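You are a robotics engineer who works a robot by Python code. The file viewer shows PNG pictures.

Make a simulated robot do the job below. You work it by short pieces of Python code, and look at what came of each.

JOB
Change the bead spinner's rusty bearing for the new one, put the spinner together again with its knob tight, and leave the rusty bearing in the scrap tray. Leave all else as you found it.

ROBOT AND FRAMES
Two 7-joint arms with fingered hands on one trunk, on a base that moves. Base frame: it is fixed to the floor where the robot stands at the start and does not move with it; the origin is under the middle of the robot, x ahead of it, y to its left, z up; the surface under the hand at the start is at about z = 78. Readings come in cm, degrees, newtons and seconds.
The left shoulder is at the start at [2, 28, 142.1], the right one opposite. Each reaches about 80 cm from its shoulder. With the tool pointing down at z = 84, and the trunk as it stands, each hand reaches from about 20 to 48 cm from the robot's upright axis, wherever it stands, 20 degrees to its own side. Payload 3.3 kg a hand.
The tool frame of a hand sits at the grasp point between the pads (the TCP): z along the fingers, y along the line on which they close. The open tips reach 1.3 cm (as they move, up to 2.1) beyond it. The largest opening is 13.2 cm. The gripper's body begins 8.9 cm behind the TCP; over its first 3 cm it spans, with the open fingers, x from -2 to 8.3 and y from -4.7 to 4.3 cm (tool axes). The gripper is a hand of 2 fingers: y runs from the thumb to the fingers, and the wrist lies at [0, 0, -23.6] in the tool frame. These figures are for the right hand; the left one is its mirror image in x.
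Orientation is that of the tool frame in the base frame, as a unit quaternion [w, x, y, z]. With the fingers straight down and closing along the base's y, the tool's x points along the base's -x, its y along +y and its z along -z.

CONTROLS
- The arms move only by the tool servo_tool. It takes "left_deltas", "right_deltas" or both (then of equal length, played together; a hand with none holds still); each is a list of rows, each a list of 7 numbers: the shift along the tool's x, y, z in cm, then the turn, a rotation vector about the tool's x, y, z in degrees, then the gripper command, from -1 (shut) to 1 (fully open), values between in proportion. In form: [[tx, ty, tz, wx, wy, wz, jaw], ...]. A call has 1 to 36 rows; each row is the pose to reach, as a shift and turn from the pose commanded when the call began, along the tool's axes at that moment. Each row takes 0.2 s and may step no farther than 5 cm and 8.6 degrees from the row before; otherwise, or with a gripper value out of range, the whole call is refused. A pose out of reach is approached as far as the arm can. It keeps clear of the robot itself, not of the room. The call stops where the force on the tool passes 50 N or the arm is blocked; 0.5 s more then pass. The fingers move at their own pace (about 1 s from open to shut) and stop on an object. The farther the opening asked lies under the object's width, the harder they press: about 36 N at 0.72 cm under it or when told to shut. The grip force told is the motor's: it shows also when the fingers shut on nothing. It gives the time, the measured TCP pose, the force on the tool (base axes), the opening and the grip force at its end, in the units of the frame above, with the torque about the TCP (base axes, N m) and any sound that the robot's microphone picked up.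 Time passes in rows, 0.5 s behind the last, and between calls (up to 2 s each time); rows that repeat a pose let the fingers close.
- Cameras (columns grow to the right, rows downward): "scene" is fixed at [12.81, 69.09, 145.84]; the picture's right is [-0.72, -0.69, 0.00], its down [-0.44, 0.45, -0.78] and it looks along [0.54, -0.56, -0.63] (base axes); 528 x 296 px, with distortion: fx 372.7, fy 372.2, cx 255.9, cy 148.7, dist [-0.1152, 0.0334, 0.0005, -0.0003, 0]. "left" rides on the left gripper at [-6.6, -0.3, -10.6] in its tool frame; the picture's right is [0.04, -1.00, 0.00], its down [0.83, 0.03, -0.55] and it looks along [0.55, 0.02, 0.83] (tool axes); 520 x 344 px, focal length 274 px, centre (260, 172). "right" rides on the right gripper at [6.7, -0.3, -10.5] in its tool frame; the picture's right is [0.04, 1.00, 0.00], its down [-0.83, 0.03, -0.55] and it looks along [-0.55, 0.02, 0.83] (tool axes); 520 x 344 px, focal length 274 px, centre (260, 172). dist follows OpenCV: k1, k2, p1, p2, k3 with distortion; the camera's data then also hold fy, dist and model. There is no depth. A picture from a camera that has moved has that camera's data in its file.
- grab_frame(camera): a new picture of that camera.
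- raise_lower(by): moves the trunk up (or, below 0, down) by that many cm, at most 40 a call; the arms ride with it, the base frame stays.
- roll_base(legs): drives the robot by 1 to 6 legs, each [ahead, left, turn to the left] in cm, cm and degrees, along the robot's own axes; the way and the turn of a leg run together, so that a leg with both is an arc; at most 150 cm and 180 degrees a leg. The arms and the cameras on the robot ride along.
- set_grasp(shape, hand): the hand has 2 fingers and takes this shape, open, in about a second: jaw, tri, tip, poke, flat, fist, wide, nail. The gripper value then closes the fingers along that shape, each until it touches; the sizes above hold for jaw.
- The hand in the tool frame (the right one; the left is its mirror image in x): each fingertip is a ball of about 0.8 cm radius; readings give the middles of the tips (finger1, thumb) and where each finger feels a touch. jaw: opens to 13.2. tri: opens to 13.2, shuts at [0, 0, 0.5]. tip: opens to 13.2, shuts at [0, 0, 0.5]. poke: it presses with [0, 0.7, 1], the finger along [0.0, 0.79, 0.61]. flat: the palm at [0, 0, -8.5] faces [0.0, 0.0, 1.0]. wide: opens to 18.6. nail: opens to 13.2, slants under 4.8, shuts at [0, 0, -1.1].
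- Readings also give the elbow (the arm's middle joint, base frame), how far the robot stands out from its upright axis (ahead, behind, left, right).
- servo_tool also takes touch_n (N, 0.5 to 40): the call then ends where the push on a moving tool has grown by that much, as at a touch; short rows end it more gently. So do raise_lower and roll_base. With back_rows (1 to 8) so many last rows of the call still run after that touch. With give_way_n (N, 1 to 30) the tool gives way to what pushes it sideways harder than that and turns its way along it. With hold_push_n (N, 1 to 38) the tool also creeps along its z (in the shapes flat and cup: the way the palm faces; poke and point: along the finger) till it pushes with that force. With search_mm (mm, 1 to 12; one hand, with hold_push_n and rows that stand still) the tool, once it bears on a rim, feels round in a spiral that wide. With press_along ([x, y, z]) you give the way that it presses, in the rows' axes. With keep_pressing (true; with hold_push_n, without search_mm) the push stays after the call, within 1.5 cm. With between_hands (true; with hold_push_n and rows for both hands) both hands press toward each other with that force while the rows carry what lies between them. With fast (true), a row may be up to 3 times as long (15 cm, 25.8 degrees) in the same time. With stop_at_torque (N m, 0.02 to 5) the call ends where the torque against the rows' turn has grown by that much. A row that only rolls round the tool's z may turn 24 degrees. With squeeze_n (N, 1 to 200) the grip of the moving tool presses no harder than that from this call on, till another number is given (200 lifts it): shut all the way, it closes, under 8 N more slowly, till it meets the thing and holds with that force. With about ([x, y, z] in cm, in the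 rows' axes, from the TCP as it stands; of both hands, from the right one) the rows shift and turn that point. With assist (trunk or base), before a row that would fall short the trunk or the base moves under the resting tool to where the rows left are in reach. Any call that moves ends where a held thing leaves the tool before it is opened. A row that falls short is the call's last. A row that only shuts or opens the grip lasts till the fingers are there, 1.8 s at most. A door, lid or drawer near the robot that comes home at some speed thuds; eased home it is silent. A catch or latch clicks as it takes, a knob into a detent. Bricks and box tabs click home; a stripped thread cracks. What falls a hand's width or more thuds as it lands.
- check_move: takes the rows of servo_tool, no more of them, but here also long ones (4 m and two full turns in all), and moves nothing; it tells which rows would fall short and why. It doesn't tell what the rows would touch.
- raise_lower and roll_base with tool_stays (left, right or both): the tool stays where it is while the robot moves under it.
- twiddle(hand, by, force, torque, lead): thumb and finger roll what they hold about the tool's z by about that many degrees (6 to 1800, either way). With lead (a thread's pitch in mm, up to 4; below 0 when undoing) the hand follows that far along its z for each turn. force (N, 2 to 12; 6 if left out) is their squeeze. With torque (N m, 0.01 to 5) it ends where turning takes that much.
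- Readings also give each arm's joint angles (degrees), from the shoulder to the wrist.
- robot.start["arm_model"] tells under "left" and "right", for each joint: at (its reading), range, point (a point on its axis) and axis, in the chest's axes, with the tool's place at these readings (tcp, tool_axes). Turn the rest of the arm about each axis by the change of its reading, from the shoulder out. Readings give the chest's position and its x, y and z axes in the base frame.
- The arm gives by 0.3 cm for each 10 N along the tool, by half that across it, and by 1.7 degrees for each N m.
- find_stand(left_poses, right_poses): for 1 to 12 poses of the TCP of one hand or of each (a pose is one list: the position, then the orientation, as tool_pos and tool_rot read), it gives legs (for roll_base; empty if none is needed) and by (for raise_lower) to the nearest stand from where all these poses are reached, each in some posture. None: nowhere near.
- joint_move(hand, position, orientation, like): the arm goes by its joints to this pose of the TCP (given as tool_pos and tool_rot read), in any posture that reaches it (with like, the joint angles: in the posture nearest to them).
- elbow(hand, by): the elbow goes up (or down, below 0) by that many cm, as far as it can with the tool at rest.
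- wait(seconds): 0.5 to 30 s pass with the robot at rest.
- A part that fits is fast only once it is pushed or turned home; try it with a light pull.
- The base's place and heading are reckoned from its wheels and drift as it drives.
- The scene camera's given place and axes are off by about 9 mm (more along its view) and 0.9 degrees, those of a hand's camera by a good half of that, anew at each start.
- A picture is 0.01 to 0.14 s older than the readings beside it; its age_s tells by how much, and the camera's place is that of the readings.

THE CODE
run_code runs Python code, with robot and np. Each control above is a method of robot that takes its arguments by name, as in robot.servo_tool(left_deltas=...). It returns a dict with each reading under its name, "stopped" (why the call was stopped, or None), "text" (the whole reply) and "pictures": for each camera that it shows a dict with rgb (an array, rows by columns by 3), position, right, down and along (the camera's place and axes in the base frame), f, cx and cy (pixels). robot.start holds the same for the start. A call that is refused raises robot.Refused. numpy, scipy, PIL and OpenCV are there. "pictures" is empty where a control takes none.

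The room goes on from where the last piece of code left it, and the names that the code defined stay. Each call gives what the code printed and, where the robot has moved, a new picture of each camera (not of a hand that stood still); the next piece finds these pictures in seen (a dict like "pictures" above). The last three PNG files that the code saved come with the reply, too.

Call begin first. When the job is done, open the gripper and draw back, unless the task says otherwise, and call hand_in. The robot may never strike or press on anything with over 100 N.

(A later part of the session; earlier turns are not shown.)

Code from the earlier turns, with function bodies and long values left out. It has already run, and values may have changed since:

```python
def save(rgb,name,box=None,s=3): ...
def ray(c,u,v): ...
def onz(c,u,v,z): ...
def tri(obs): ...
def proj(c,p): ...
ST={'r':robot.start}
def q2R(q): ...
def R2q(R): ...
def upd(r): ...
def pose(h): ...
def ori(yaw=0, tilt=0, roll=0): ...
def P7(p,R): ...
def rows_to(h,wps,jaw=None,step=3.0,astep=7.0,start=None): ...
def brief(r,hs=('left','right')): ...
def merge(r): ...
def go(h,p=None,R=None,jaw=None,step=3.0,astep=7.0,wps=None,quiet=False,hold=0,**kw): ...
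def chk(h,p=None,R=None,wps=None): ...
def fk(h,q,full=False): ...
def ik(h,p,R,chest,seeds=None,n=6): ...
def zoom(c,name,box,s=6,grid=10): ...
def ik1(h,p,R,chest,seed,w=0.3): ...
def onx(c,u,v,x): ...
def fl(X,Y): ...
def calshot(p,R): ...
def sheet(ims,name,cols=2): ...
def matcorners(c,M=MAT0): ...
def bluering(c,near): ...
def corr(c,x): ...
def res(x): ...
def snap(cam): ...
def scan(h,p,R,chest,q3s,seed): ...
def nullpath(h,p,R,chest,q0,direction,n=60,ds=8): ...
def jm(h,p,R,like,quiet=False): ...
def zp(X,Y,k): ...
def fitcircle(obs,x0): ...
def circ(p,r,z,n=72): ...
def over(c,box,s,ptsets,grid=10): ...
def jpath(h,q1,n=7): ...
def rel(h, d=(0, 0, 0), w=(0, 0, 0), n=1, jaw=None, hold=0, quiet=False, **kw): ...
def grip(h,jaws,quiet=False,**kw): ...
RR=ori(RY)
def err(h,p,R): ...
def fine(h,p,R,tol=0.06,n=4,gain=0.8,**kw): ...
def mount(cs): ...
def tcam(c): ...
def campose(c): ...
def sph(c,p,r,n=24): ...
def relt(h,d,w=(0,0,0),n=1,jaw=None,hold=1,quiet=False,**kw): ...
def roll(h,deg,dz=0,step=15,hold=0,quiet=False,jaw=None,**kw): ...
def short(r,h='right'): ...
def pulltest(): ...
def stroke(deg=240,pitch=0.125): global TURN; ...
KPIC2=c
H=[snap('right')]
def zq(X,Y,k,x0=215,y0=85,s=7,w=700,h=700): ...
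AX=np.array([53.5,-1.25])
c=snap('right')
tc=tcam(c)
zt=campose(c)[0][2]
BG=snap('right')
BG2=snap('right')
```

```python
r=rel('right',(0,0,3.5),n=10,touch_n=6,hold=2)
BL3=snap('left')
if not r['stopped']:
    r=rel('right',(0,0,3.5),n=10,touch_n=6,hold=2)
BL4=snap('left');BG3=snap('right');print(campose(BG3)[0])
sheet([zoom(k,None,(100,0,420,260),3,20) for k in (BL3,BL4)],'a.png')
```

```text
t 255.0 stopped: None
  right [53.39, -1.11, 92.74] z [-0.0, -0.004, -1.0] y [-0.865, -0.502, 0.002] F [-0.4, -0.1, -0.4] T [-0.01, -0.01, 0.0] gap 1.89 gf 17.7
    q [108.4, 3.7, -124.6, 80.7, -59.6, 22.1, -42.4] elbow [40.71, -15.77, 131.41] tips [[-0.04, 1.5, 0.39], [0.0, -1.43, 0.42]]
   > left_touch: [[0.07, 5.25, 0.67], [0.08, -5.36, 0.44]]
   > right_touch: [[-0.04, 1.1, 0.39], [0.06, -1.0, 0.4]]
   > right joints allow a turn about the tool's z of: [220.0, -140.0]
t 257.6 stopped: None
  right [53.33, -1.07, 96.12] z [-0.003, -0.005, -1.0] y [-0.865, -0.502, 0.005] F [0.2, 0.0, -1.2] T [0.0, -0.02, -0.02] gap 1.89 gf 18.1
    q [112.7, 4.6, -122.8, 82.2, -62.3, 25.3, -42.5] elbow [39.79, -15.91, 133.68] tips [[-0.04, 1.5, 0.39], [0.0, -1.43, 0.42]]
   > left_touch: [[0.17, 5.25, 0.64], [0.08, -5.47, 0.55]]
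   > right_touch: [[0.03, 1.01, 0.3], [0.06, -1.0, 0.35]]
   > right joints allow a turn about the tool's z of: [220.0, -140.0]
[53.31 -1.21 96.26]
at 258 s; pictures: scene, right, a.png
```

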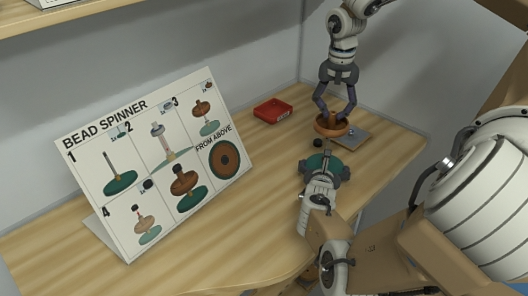

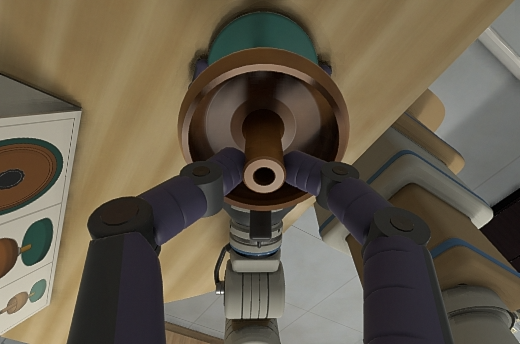

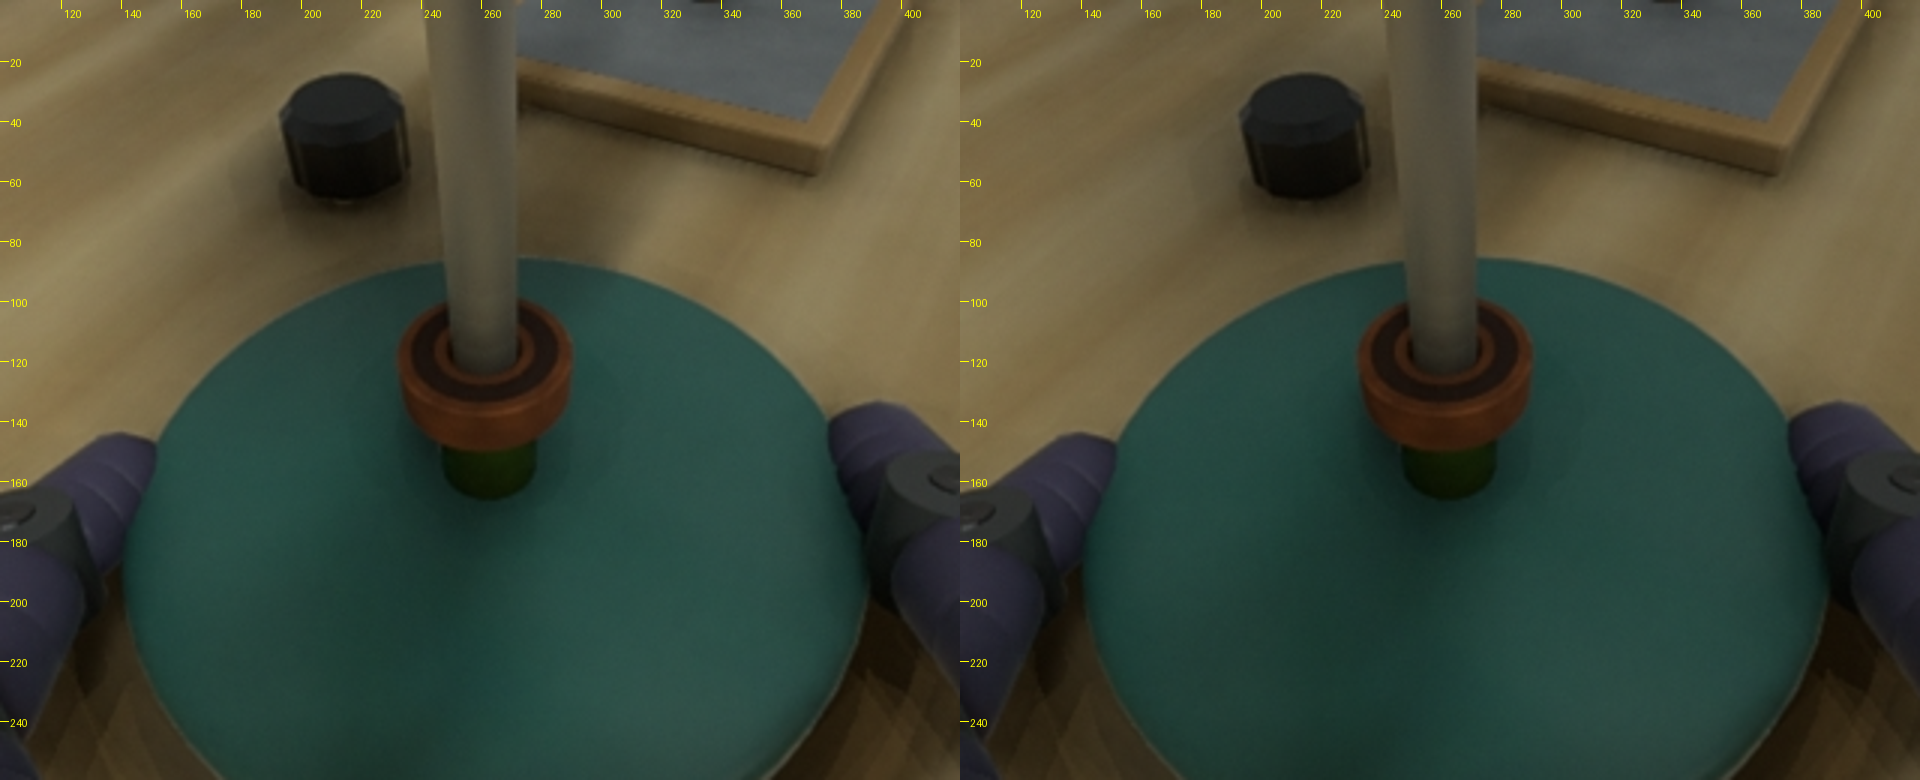

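```python
ch=np.array(ST['r']['chest position']);print(ST['r']['stands out'],ST['r']['right_elbow'])
for p in ([46.5,-11.5,96],[46.5,-11.5,83.5],[45,-10,83.5],[56.8,-19.3,80.3],[56.8,-19.3,92]):
    print(p)
    for s in scan('right',p,ori(120),ch,[-135,-120,-105,-90],[100,15,-130,80,-55,10,-45]): print('   ',s)
```

```text
[50.0, 30.5, 33.8, 34.9] [39.79, -15.91, 133.68]
[46.5, -11.5, 96]
    ([123, 23, -135, 113, -51, 17, -37], [36, -26, 137])
    ([114, 29, -120, 111, -66, 13, -41], [37, -28, 134])
    ([104, 32, -105, 109, -79, 9, -43], [38, -29, 130])
[46.5, -11.5, 83.5]
    ([101, 22, -135, 102, -48, 2, -43], [40, -25, 127])
    ([92, 27, -120, 100, -61, -3, -48], [39, -27, 124])
    ([83, 30, -105, 98, -73, -8, -53], [38, -29, 120])
    ([74, 31, -90, 96, -83, -14, -56], [37, -29, 117])
[45, -10, 83.5]
    ([101, 20, -135, 106, -48, 0, -38], [40, -24, 128])
    ([92, 26, -120, 104, -61, -4, -43], [40, -27, 124])
    ([83, 29, -105, 102, -73, -10, -47], [39, -28, 120])
    ([74, 30, -90, 100, -84, -15, -51], [38, -28, 117])
[56.8, -19.3, 80.3]
    ([90, 20, -135, 63, -48, 19, -71], [40, -25, 122])
    ([84, 23, -120, 58, -60, 12, -80], [40, -25, 120])
    ([79, 24, -105, 53, -68, 3, -89], [39, -26, 118])
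    ([74, 24, -90, 49, -75, -7, -96], [39, -26, 116])
[56.8, -19.3, 92]
    ([108, 24, -135, 76, -57, 25, -68], [39, -26, 131])
    ([101, 28, -120, 72, -70, 17, -75], [39, -28, 128])
    ([95, 29, -105, 68, -80, 9, -81], [39, -28, 126])
at 258 s; pictures: none, as the robot has not moved
```

```python
BP=np.array([45.3,-11.3])
def safe(wps,R,step=1.5,**kw):
    for p in wps:
        r=go('right',p,R,step=step,quiet=True,**kw)
        print(r['stopped'] or '',r['right_tool_pos'],r['right_joint angles'],r['right_elbow'],'out',r['stands out'][3],'F',r['right_force'],'short' in r['text'])
        if r['stopped'] or 'short' in r['text']: return False
        if r['right_elbow'][1]<-26.3 and r['right_joint angles'][2]>-135:
            r=merge(robot.elbow(hand='right',by=3));print('  elbow',r['right_elbow'],r['right_joint angles'])
    return True
safe([[50,-6,96],[47.5,-9,96],[*BP,95],[*BP,90],[*BP,85.5]],RR,touch_n=5)
```

```text
[49.91, -6.21, 96.05] [115.0, 17.0, -121.5, 99.9, -62.3, 18.1, -39.0] [38.69, -22.26, 134.44] out 41.0 F [-0.3, 0.1, -0.7] False
 [47.62, -8.91, 96.12] [116.1, 23.0, -121.8, 107.9, -63.0, 15.6, -37.4] [37.77, -25.17, 134.62] out 44.0 F [0.3, 0.2, 0.7] False
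 [45.29, -11.14, 94.85] [115.9, 28.5, -122.8, 115.5, -62.7, 11.3, -36.7] [36.82, -27.9, 133.9] out 46.9 F [0.2, -0.6, -0.5] False
  elbow [36.54, -25.83, 137.16] [123.1, 23.3, -135.1, 116.3, -50.4, 13.8, -34.0]
 [45.24, -11.31, 90.31] [113.0, 24.6, -132.5, 113.4, -52.6, 6.3, -36.7] [37.89, -26.27, 132.69] out 45.4 F [-0.3, -0.7, -0.4] False
 [45.19, -11.34, 85.4] [101.4, 25.9, -127.7, 108.0, -55.9, -0.7, -41.3] [39.39, -26.78, 127.44] out 45.9 F [0.3, 0.3, -0.7] False
  elbow [39.73, -24.33, 130.19] [107.7, 20.5, -139.2, 109.2, -44.8, 2.2, -37.5]
at 271 s; pictures: scene, right
```

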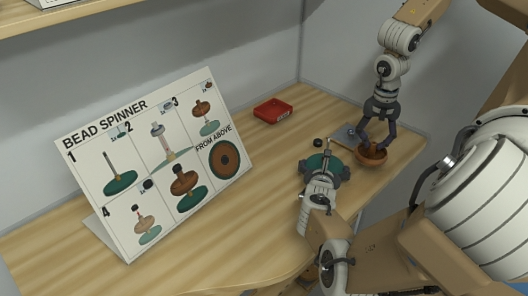

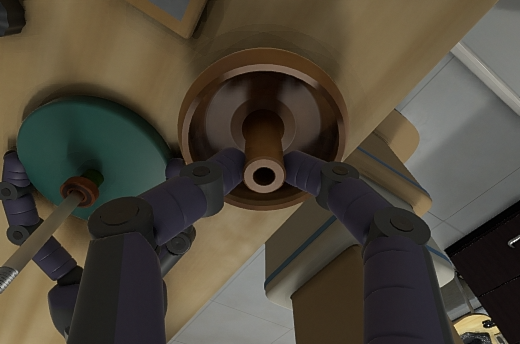

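```python
r=rel('right',(0,0,-3),n=15,touch_n=3)
print(r['stands out'])
BT=snap('right');print(campose(BT)[0])
sheet([zoom(k,None,(170,30,360,230),4) for k in (BG2,BT)],'a.png')
```

```text
t 274.2 stopped: stopped in row 12 (right hand): the force on the tool changed by as much as was asked; the commanded pose now lies on the row's line, as far along as the tool got
  right [45.43, -11.02, 83.2] z [0.0, 0.0, -1.0] y [-0.865, -0.501, 0.0] F [0.2, 0.5, 1.9] T [0.0, 0.0, 0.04] gap 1.89 gf 17.9
    q [96.7, 26.9, -123.7, 105.6, -58.7, -3.1, -43.7] elbow [39.19, -26.9, 124.71] tips [[-0.04, 1.5, 0.39], [0.07, -1.6, 0.38]]
   > left_touch: [[0.08, 5.4, 0.66], [0.15, -5.36, 0.53]]
   > right_touch: [[-0.03, 1.0, 0.33], [0.0, -1.04, 0.39]]
   > right joints allow a turn about the tool's z of: [220.0, -130.0]
   > stopped in row 12 (right hand): the force on the tool changed by as much as was asked; the commanded pose now lies on the row's line, as far along as the tool got
[50.0, 30.5, 33.8, 46.2]
[ 45.3  -11.39  83.19]
at 274 s; pictures: scene, right, a.png
```

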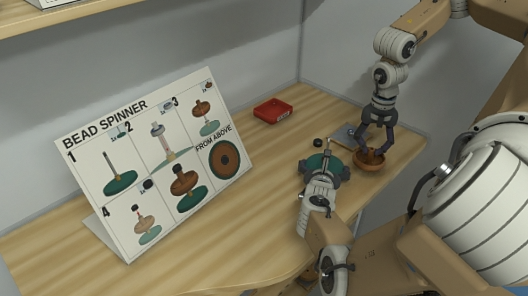

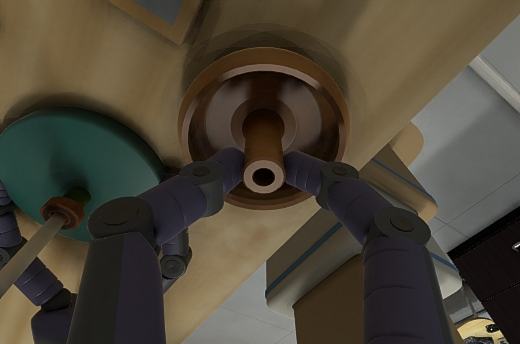

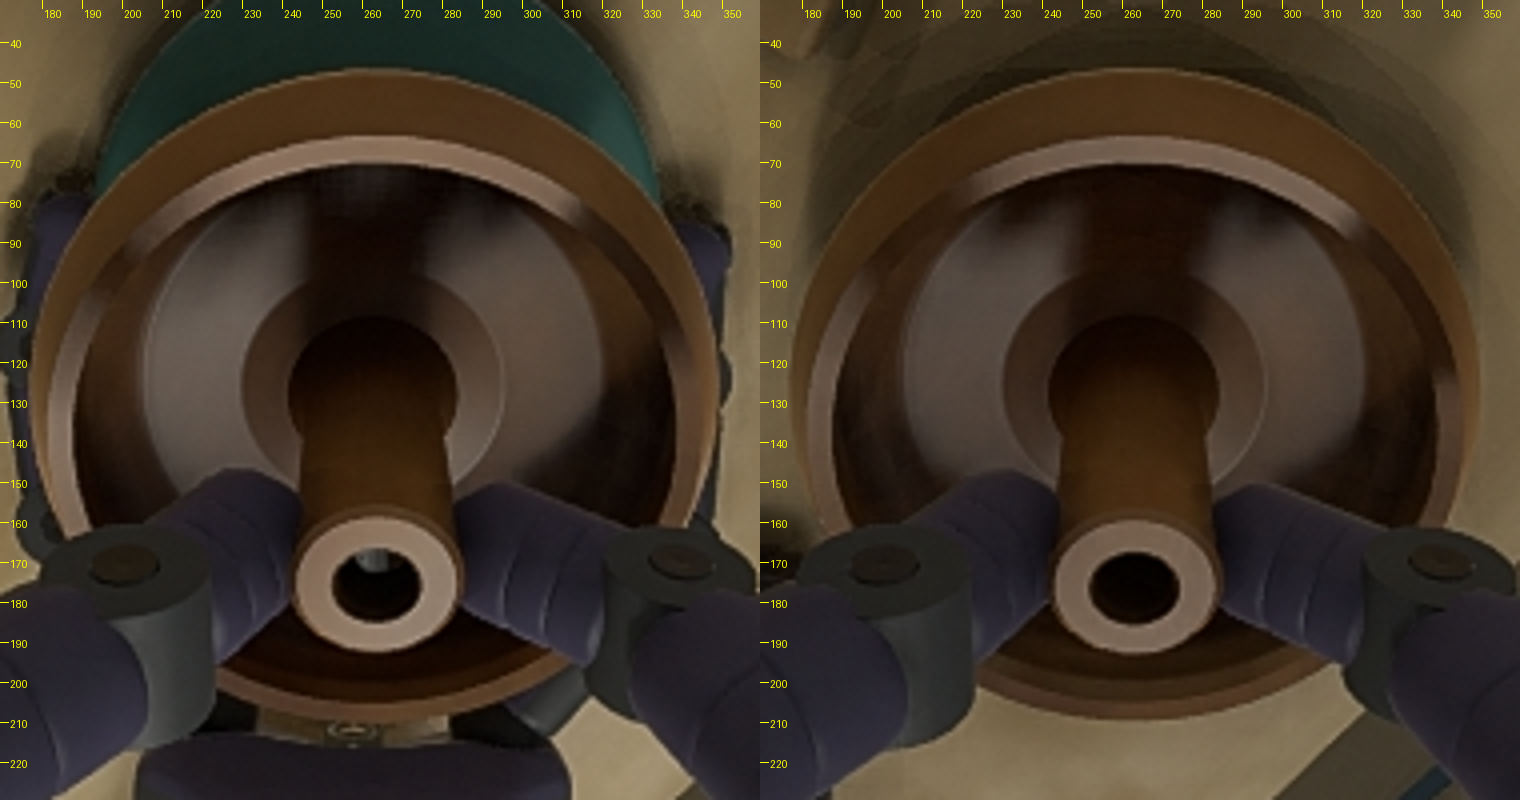

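```python
BPOSE2=pose('right')
grip('right',[-0.7,-0.6,-0.5,-0.45,-0.45],quiet=True)
safe([[*BP,86.5]],RR,touch_n=5)
BPIC=snap('right')
safe([[47,-9,93],[*AX,92]],RR,touch_n=5)
fine_=snap('right');print(campose(fine_)[0])
sheet([zoom(BPIC,None,(170,30,360,230),4),zoom(fine_,None,(210,50,310,160),7)],'a.png')
```

```text
[44.97, -11.65, 86.35] [101.2, 29.1, -121.8, 110.2, -61.8, -0.6, -41.1] [38.62, -28.36, 126.82] out 47.2 F [0.2, 0.4, -0.5] False
  elbow [38.88, -26.03, 129.91] [108.7, 23.8, -134.7, 111.3, -49.8, 2.7, -37.5]
 [47.29, -8.84, 93.22] [113.8, 22.7, -123.7, 108.2, -60.5, 12.7, -37.5] [37.99, -25.13, 132.76] out 44.0 F [0.6, 0.4, 0.3] False
 [53.38, -1.38, 91.96] [108.0, 4.7, -123.6, 81.2, -60.7, 21.2, -43.0] [40.53, -15.97, 130.27] out 35.1 F [0.0, 0.0, -0.3] False
[53.32 -1.57 91.93]
at 287 s; pictures: scene, right, a.png
```

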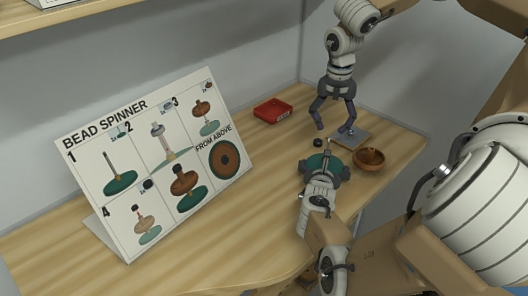

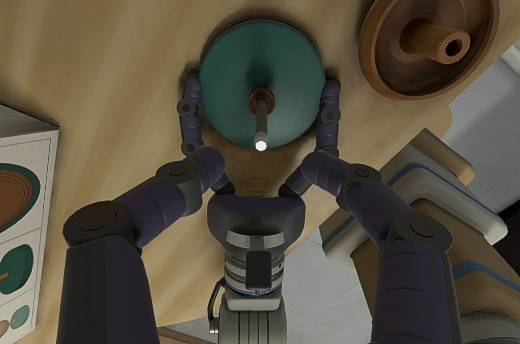

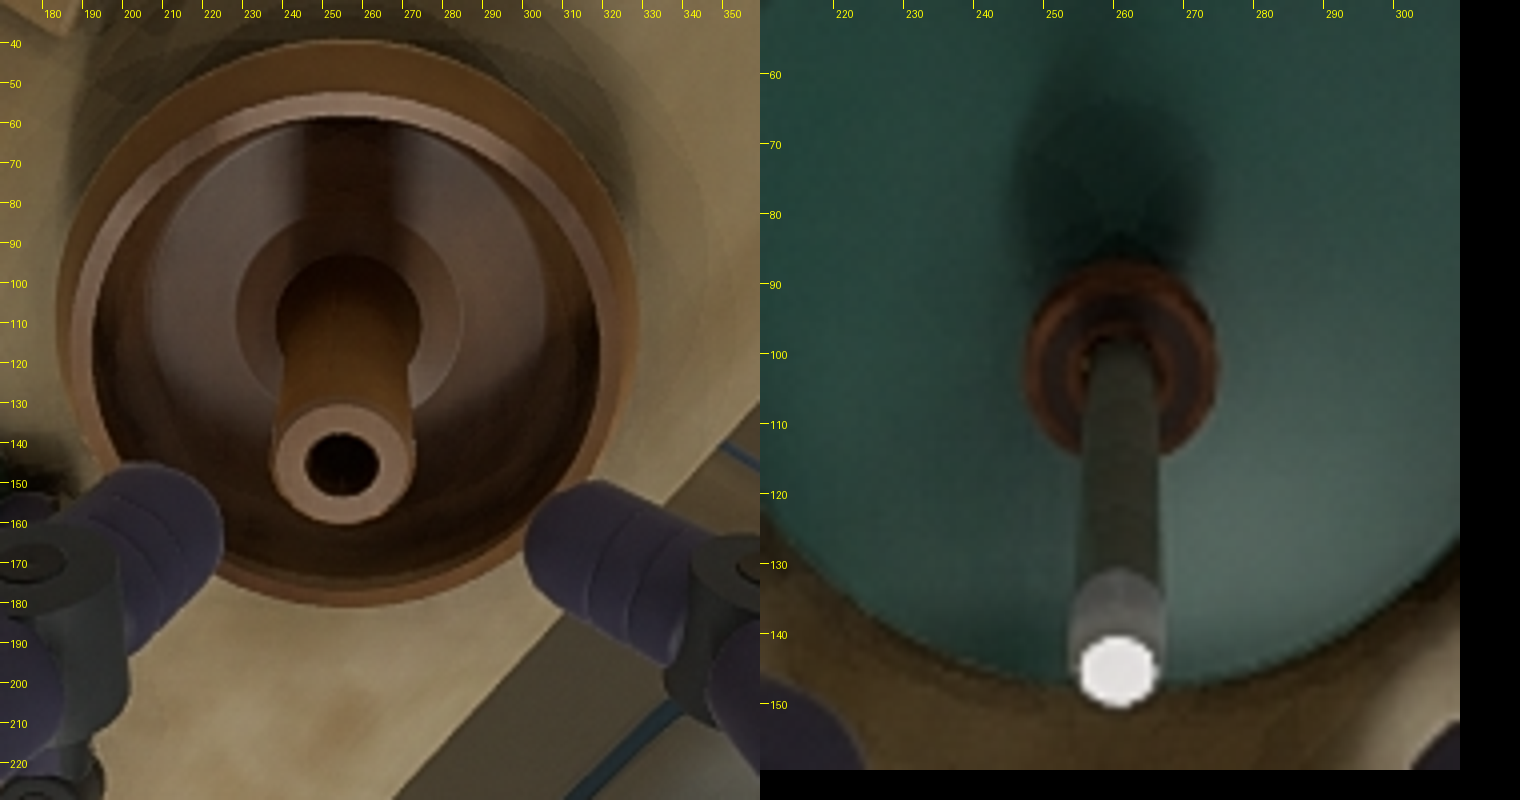

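```python
print(onz(fine_,261,102.3,82.0),onz(fine_,260.6,145.3,88.85))
def gocam(p,R,**kw):
    # move so that the camera-derived TCP comes to p
    c=snap('right');pc,Rc=campose(c);p0,R0_=pose('right')
    pm=(pc*2+p0)/3
    return go('right',np.array(p)+(p0-pm),R,**kw)
gocam([*AX,86],RR,step=1.2,touch_n=4,hold=1,jaw=-0.42)
gocam([*AX,82.1],RR,step=.8,touch_n=4,hold=1)
c=snap('right');tc=tcam(c);zt=campose(c)[0][2];print(campose(c)[0])
l=snap('left')
sheet([over(tc,(205,120,325,220),7,[circ([0,-0.03],1.1,zt-82.0,24)]),zoom(l,None,(190,60,330,175),6)],'a.png')
```

```text
[53.44 -1.29 82.  ] [53.35 -1.2  88.85]
t 290.1 stopped: None
  right [53.56, -0.99, 86.09] z [-0.001, 0.003, -1.0] y [-0.865, -0.501, -0.001] F [0.0, 0.3, 0.5] T [-0.02, 0.04, 0.0] gap 3.87 gf 0.1
    q [99.8, 2.6, -126.5, 75.6, -56.5, 17.1, -44.8] elbow [41.4, -15.15, 126.19] tips [[-0.07, 2.78, 0.5], [0.04, -2.86, 0.35]]
   > left_touch: [[0.09, 5.17, 0.66], [0.11, -5.33, 0.52]]
   > right joints allow a turn about the tool's z of: [230.0, -140.0]
t 292.1 stopped: None
  right [53.62, -1.18, 81.98] z [-0.001, 0.003, -1.0] y [-0.865, -0.501, -0.001] F [0.3, 0.5, 0.1] T [0.02, -0.02, 0.0] gap 3.87 gf 0.1
    q [92.7, 1.8, -125.9, 69.7, -56.3, 13.4, -48.6] elbow [41.29, -14.65, 122.58] tips [[-0.07, 2.78, 0.5], [0.04, -2.86, 0.35]]
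   > left_touch: [[0.12, 5.25, 0.58], [0.07, -5.35, 0.54]]
   > right joints allow a turn about the tool's z of: [240.0, -130.0]
[53.44 -1.46 81.9 ]
at 292 s; pictures: scene, right, a.png
```

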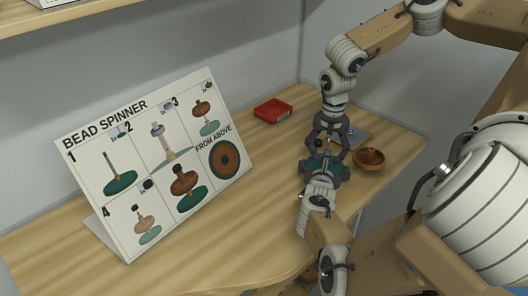

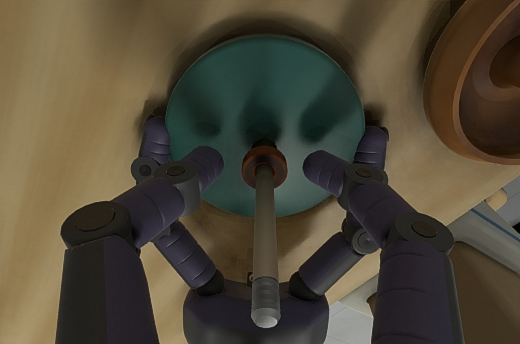

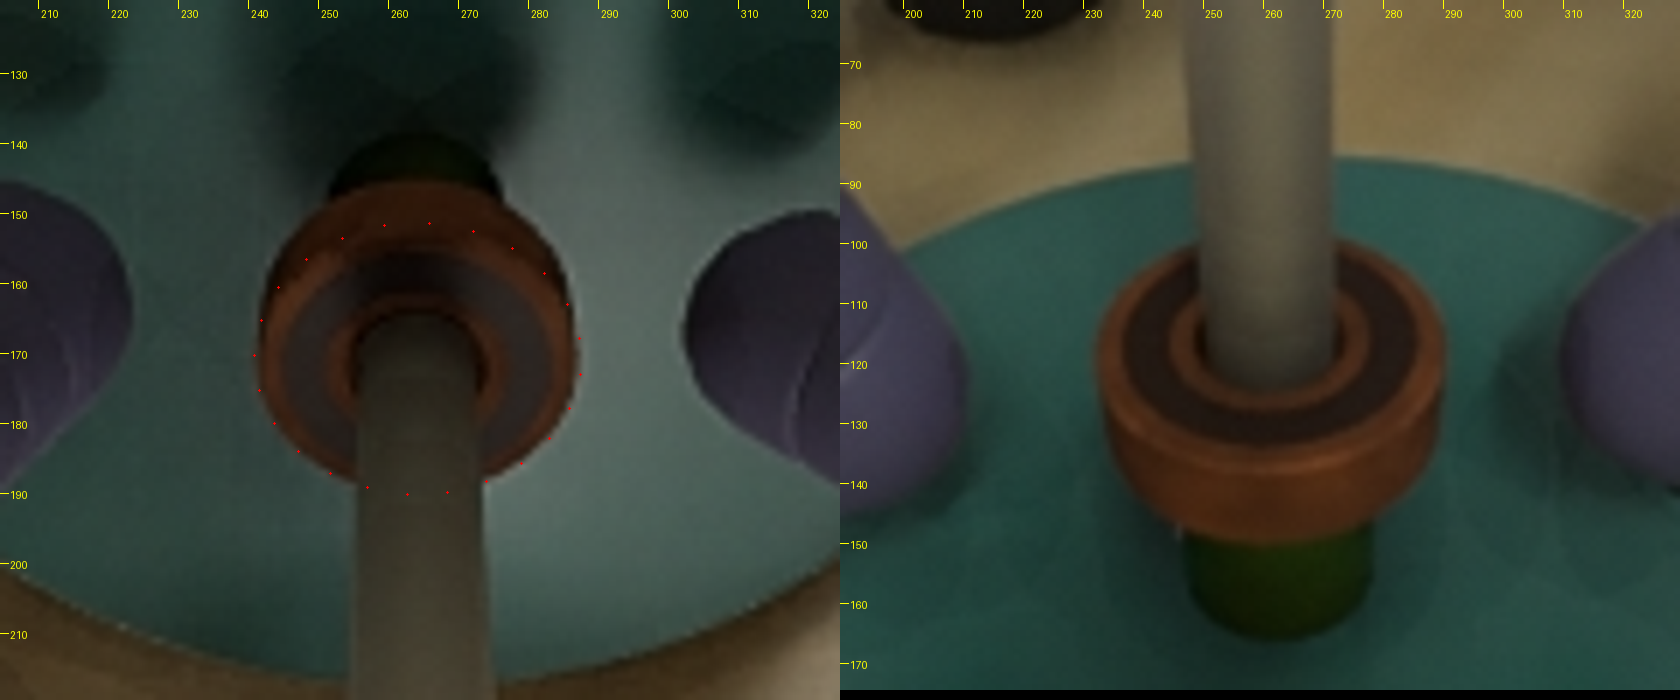

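```python
rel('right',(0,0,0.1),hold=1,quiet=True)
grip('right',[-0.55,-0.62,-0.7,-1],squeeze_n=12)
OG=snap('right');OGL=snap('left');print(campose(OG)[0])
r=rel('right',(0,0,2),n=8,touch_n=5,hold=2)
OG2=snap('right');OGL2=snap('left')
sheet([zoom(OG,None,(205,120,325,220),7),zoom(OGL,None,(190,60,330,175),6),zoom(OG2,None,(205,120,325,220),7),zoom(OGL2,None,(190,10,330,125),6)],'a.png')
```

```text
t 294.8 stopped: None
  right [53.55, -1.31, 82.13] z [-0.001, 0.003, -1.0] y [-0.866, -0.5, -0.001] F [-0.9, -1.0, 0.6] T [0.02, 0.01, 0.0] gap 2.1 gf 11.8
    q [92.8, 2.0, -125.8, 69.9, -56.3, 13.4, -48.5] elbow [41.56, -14.54, 122.88] tips [[0.03, 1.62, 0.36], [0.11, -1.64, 0.4]]
   > left_touch: [[0.11, 5.28, 0.62], [0.17, -5.44, 0.48]]
   > right_touch: [[-0.01, 1.12, 0.43], [-0.2, -1.16, 0.37]]
   > right joints allow a turn about the tool's z of: [240.0, -130.0]
[53.45 -1.41 82.  ]
t 297.0 stopped: None
  right [53.57, -1.22, 84.08] z [-0.001, 0.003, -1.0] y [-0.865, -0.501, -0.001] F [-2.0, -2.3, -1.3] T [-0.03, -0.02, 0.02] gap 2.04 gf 11.3
    q [95.6, 2.8, -124.5, 72.3, -58.2, 14.3, -47.8] elbow [41.39, -15.2, 124.01] tips [[0.03, 1.62, 0.36], [0.03, -1.6, 0.45]]
   > left_touch: [[0.11, 5.26, 0.61], [0.14, -5.36, 0.49]]
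   > right_touch: [[-0.06, 1.08, 0.47], [-0.2, -0.99, 0.36]]
   > right joints allow a turn about the tool's z of: [230.0, -140.0]
at 297 s; pictures: scene, right, a.png
```

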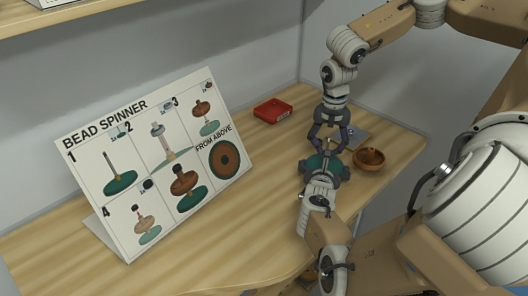

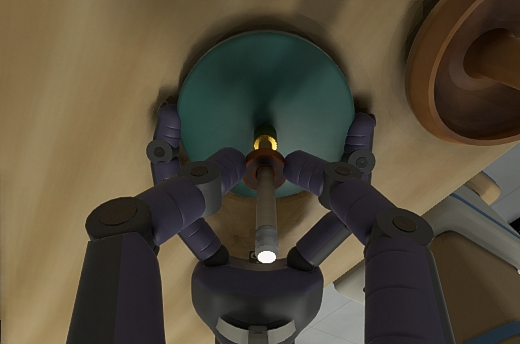

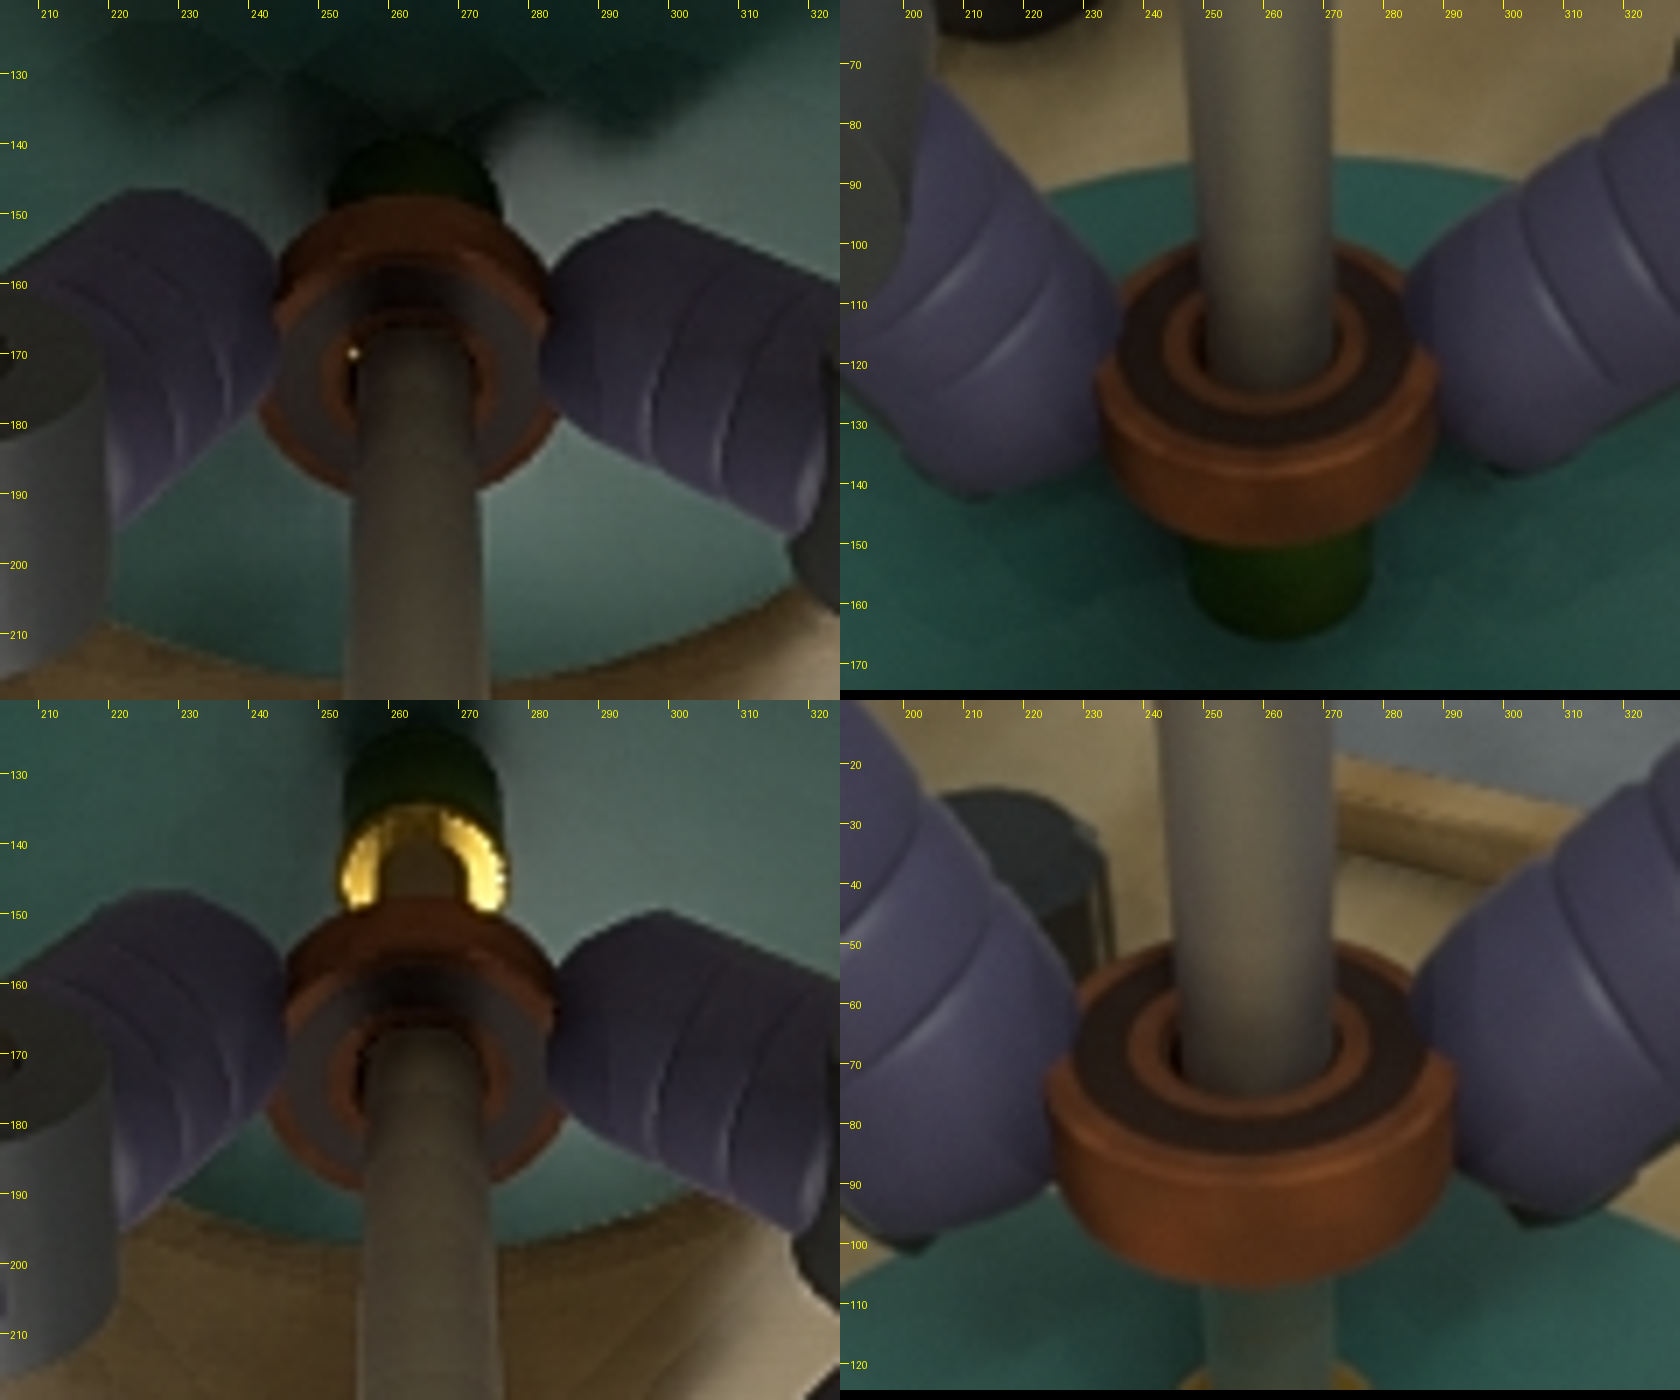

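```python
def comply(r,g=0.025):
    F=np.array(r['right_force']);return np.array([F[0]*g if abs(F[0])>1 else 0,F[1]*g if abs(F[1])>1 else 0,0])
OUT=[]
r=ST['r']
for dz in (1.5,1.5,1.2,0.8,0.6,0.5,0.5,1.0):
    r=rel('right',comply(r)+[0,0,dz],n=max(2,int(dz/0.3)),touch_n=5,hold=3,quiet=True)
    c=snap('right');OUT.append(c);print(r['stopped'] or '',r['right_tool_pos'],campose(c)[0],r['right_force'],r['right_finger_gap'])
    if r['stopped']: break
sheet([zoom(k,None,(230,130,300,210),7) for k in OUT[2:]],'a.png',3)
```

```text
[53.53, -1.23, 85.53] [53.46 -1.51 85.51] [0.4, 0.0, 0.1] 2.05
 [53.51, -1.33, 87.21] [53.55 -1.59 87.21] [0.5, -1.1, -0.2] 2.05
 [53.52, -1.33, 88.34] [53.41 -1.47 88.22] [-0.7, -1.4, -0.3] 2.05
 [53.61, -1.22, 89.17] [53.64 -1.6  89.21] [0.3, -0.1, -0.5] 2.05
 [53.59, -1.37, 89.76] [53.41 -1.46 89.78] [0.5, 0.1, -0.6] 2.05
 [53.4, -1.26, 90.29] [53.43 -1.58 90.13] [-0.4, 0.1, -0.3] 2.05
 [53.44, -1.37, 90.86] [53.3  -1.55 90.69] [-0.6, 0.0, 0.3] 2.05
 [53.45, -1.15, 91.76] [53.42 -1.48 91.68] [0.1, 0.8, 0.2] 2.05
at 308 s; pictures: scene, right, a.png
```

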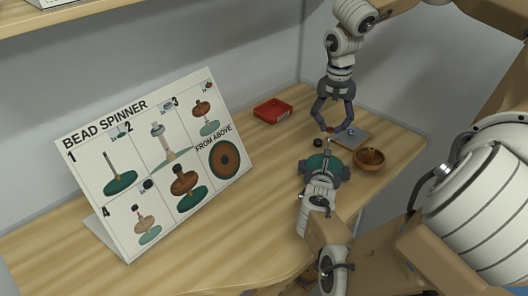

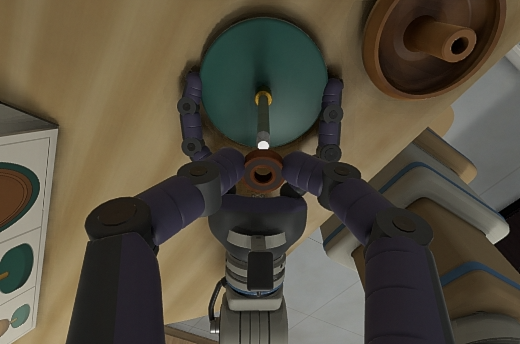

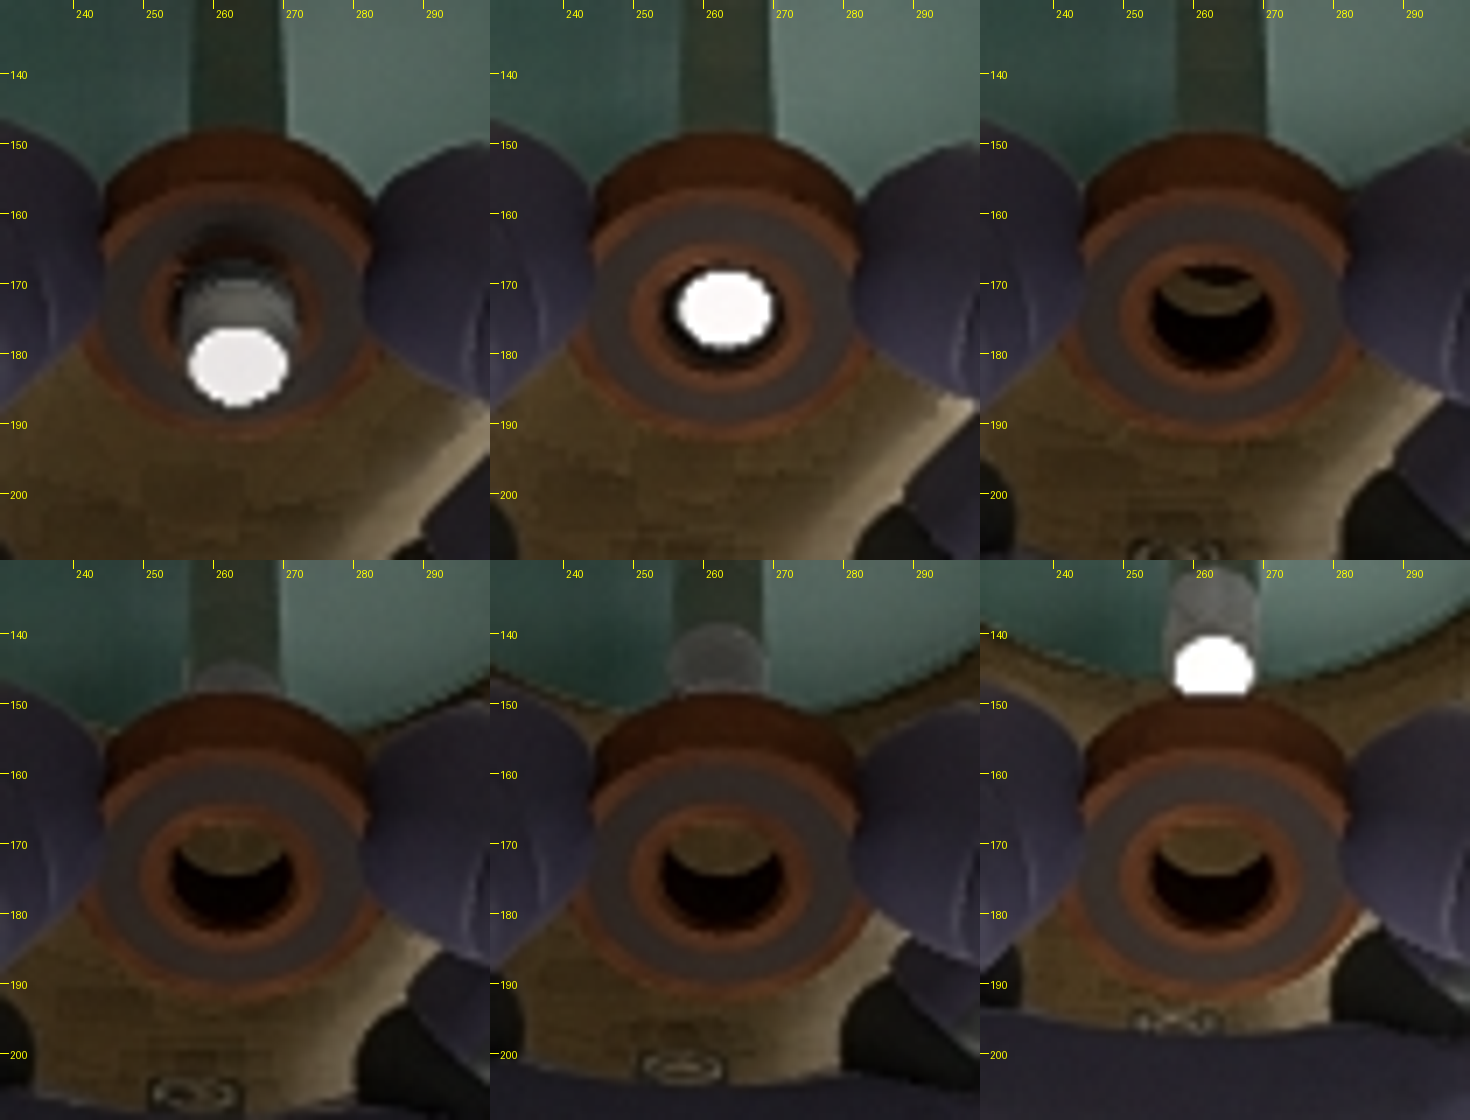

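```python
OP=np.array([54.3,-15.8])
safe([[53.5,-8,92],[*OP,89],[*OP,81.2]],RR,touch_n=4)
r=rel('right',(0,0,-1.8),n=10,touch_n=2.5)
c=snap('right');zoom(c,'a.png',(170,60,360,230),5)
```

```text
[53.51, -8.26, 91.94] [107.0, 17.1, -121.3, 86.9, -64.3, 16.2, -50.6] [39.99, -22.3, 130.15] out 41.6 F [0.3, -0.4, 0.6] False
 [54.27, -15.57, 89.09] [104.7, 25.9, -126.1, 84.9, -61.0, 14.7, -60.8] [38.82, -26.45, 128.49] out 46.4 F [-0.4, -0.7, 0.8] False
  elbow [39.08, -24.93, 131.34] [110.9, 21.4, -139.6, 87.5, -48.7, 20.2, -54.3]
 [54.28, -15.87, 81.0] [92.4, 24.0, -125.7, 75.6, -56.0, 9.5, -65.5] [39.72, -25.73, 122.47] out 45.6 F [0.2, 0.2, 0.3] False
t 322.1 stopped: stopped in row 6 (right hand): the force on the tool changed by as much as was asked; the commanded pose now lies on the row's line, as far along as the tool got
  right [54.4, -15.83, 80.24] z [-0.003, -0.001, -1.0] y [-0.868, -0.496, 0.003] F [0.2, -0.6, 0.0] T [-0.07, -0.03, -0.03] gap 2.08 gf 11.8
    q [91.4, 23.4, -126.0, 74.2, -55.3, 9.5, -66.0] elbow [39.57, -25.37, 121.77] tips [[-0.02, 1.47, 0.4], [0.08, -1.67, 0.41]]
   > left_touch: [[0.18, 5.2, 0.63], [0.04, -5.37, 0.5]]
   > right_touch: [[-0.06, 1.01, 0.4], [-0.09, -1.12, 0.37]]
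   > right joints allow a turn about the tool's z of: [260.0, -110.0]
   > stopped in row 6 (right hand): the force on the tool changed by as much as was asked; the commanded pose now lies on the row's line, as far along as the tool got
at 322 s; pictures: scene, right, a.png
```

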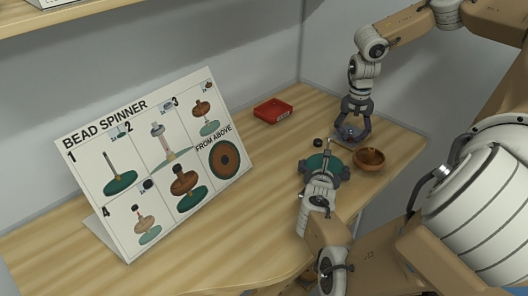

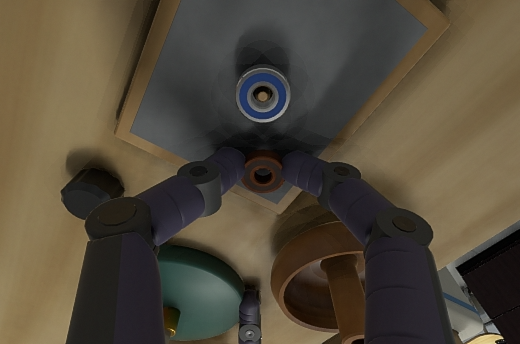

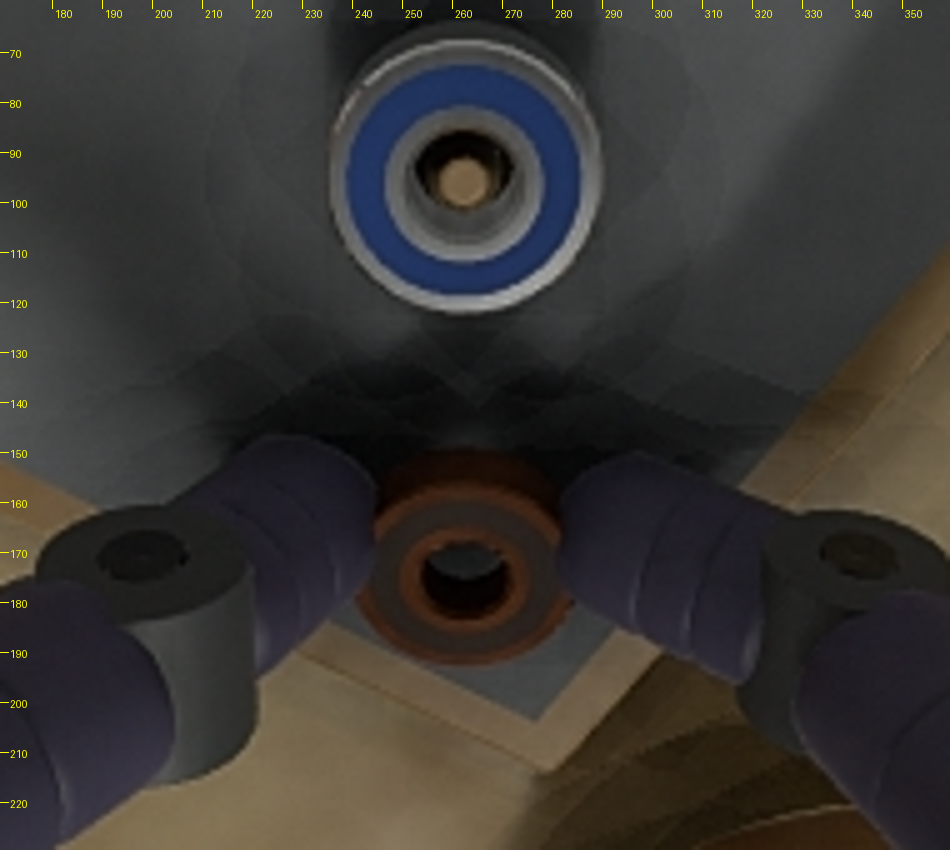

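```python
r=rel('right',(0,0,-0.6),n=6,touch_n=3)
print(campose(snap('right'))[0])
rel('right',(0,0,0.06),hold=1,quiet=True)
grip('right',[-0.66,-0.6,-0.55,-0.5,-0.5],quiet=True)
c=snap('right')
rel('right',(0,0,3.5),n=5,hold=1)
c2=snap('right');print(campose(c2)[0])
sheet([zoom(k,None,(190,40,340,220),5) for k in (c,c2)],'a.png')
```

```text
t 323.3 stopped: stopped in row 3 (right hand): the force on the tool changed by as much as was asked; the commanded pose now lies on the row's line, as far along as the tool got
  right [54.41, -15.87, 80.23] z [-0.002, 0.001, -1.0] y [-0.87, -0.494, 0.001] F [0.4, -0.8, 0.8] T [0.01, 0.0, 0.0] gap 2.08 gf 11.5
    q [91.3, 23.5, -125.9, 74.2, -55.2, 9.4, -66.0] elbow [39.57, -25.37, 121.77] tips [[-0.02, 1.47, 0.4], [0.08, -1.67, 0.41]]
   > left_touch: [[0.09, 5.32, 0.65], [0.12, -5.4, 0.54]]
   > right_touch: [[-0.16, 1.03, 0.38], [-0.07, -1.22, 0.54]]
   > right joints allow a turn about the tool's z of: [260.0, -110.0]
   > stopped in row 3 (right hand): the force on the tool changed by as much as was asked; the commanded pose now lies on the row's line, as far along as the tool got
[ 54.45 -16.    80.27]
t 327.5 stopped: None
  right [54.38, -15.87, 83.77] z [-0.002, 0.001, -1.0] y [-0.87, -0.494, 0.001] F [0.0, -0.3, -0.4] T [0.0, 0.02, 0.0] gap 3.43 gf 0.0
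    q [96.2, 25.6, -124.3, 79.2, -59.1, 10.2, -64.5] elbow [39.46, -26.59, 124.36] tips [[0.1, 2.43, 0.5], [0.08, -2.49, 0.37]]
   > left_touch: [[0.12, 5.3, 0.59], [0.08, -5.37, 0.5]]
   > right joints allow a turn about the tool's z of: [250.0, -120.0]
[ 54.25 -16.18  83.87]
at 328 s; pictures: scene, right, a.png
```

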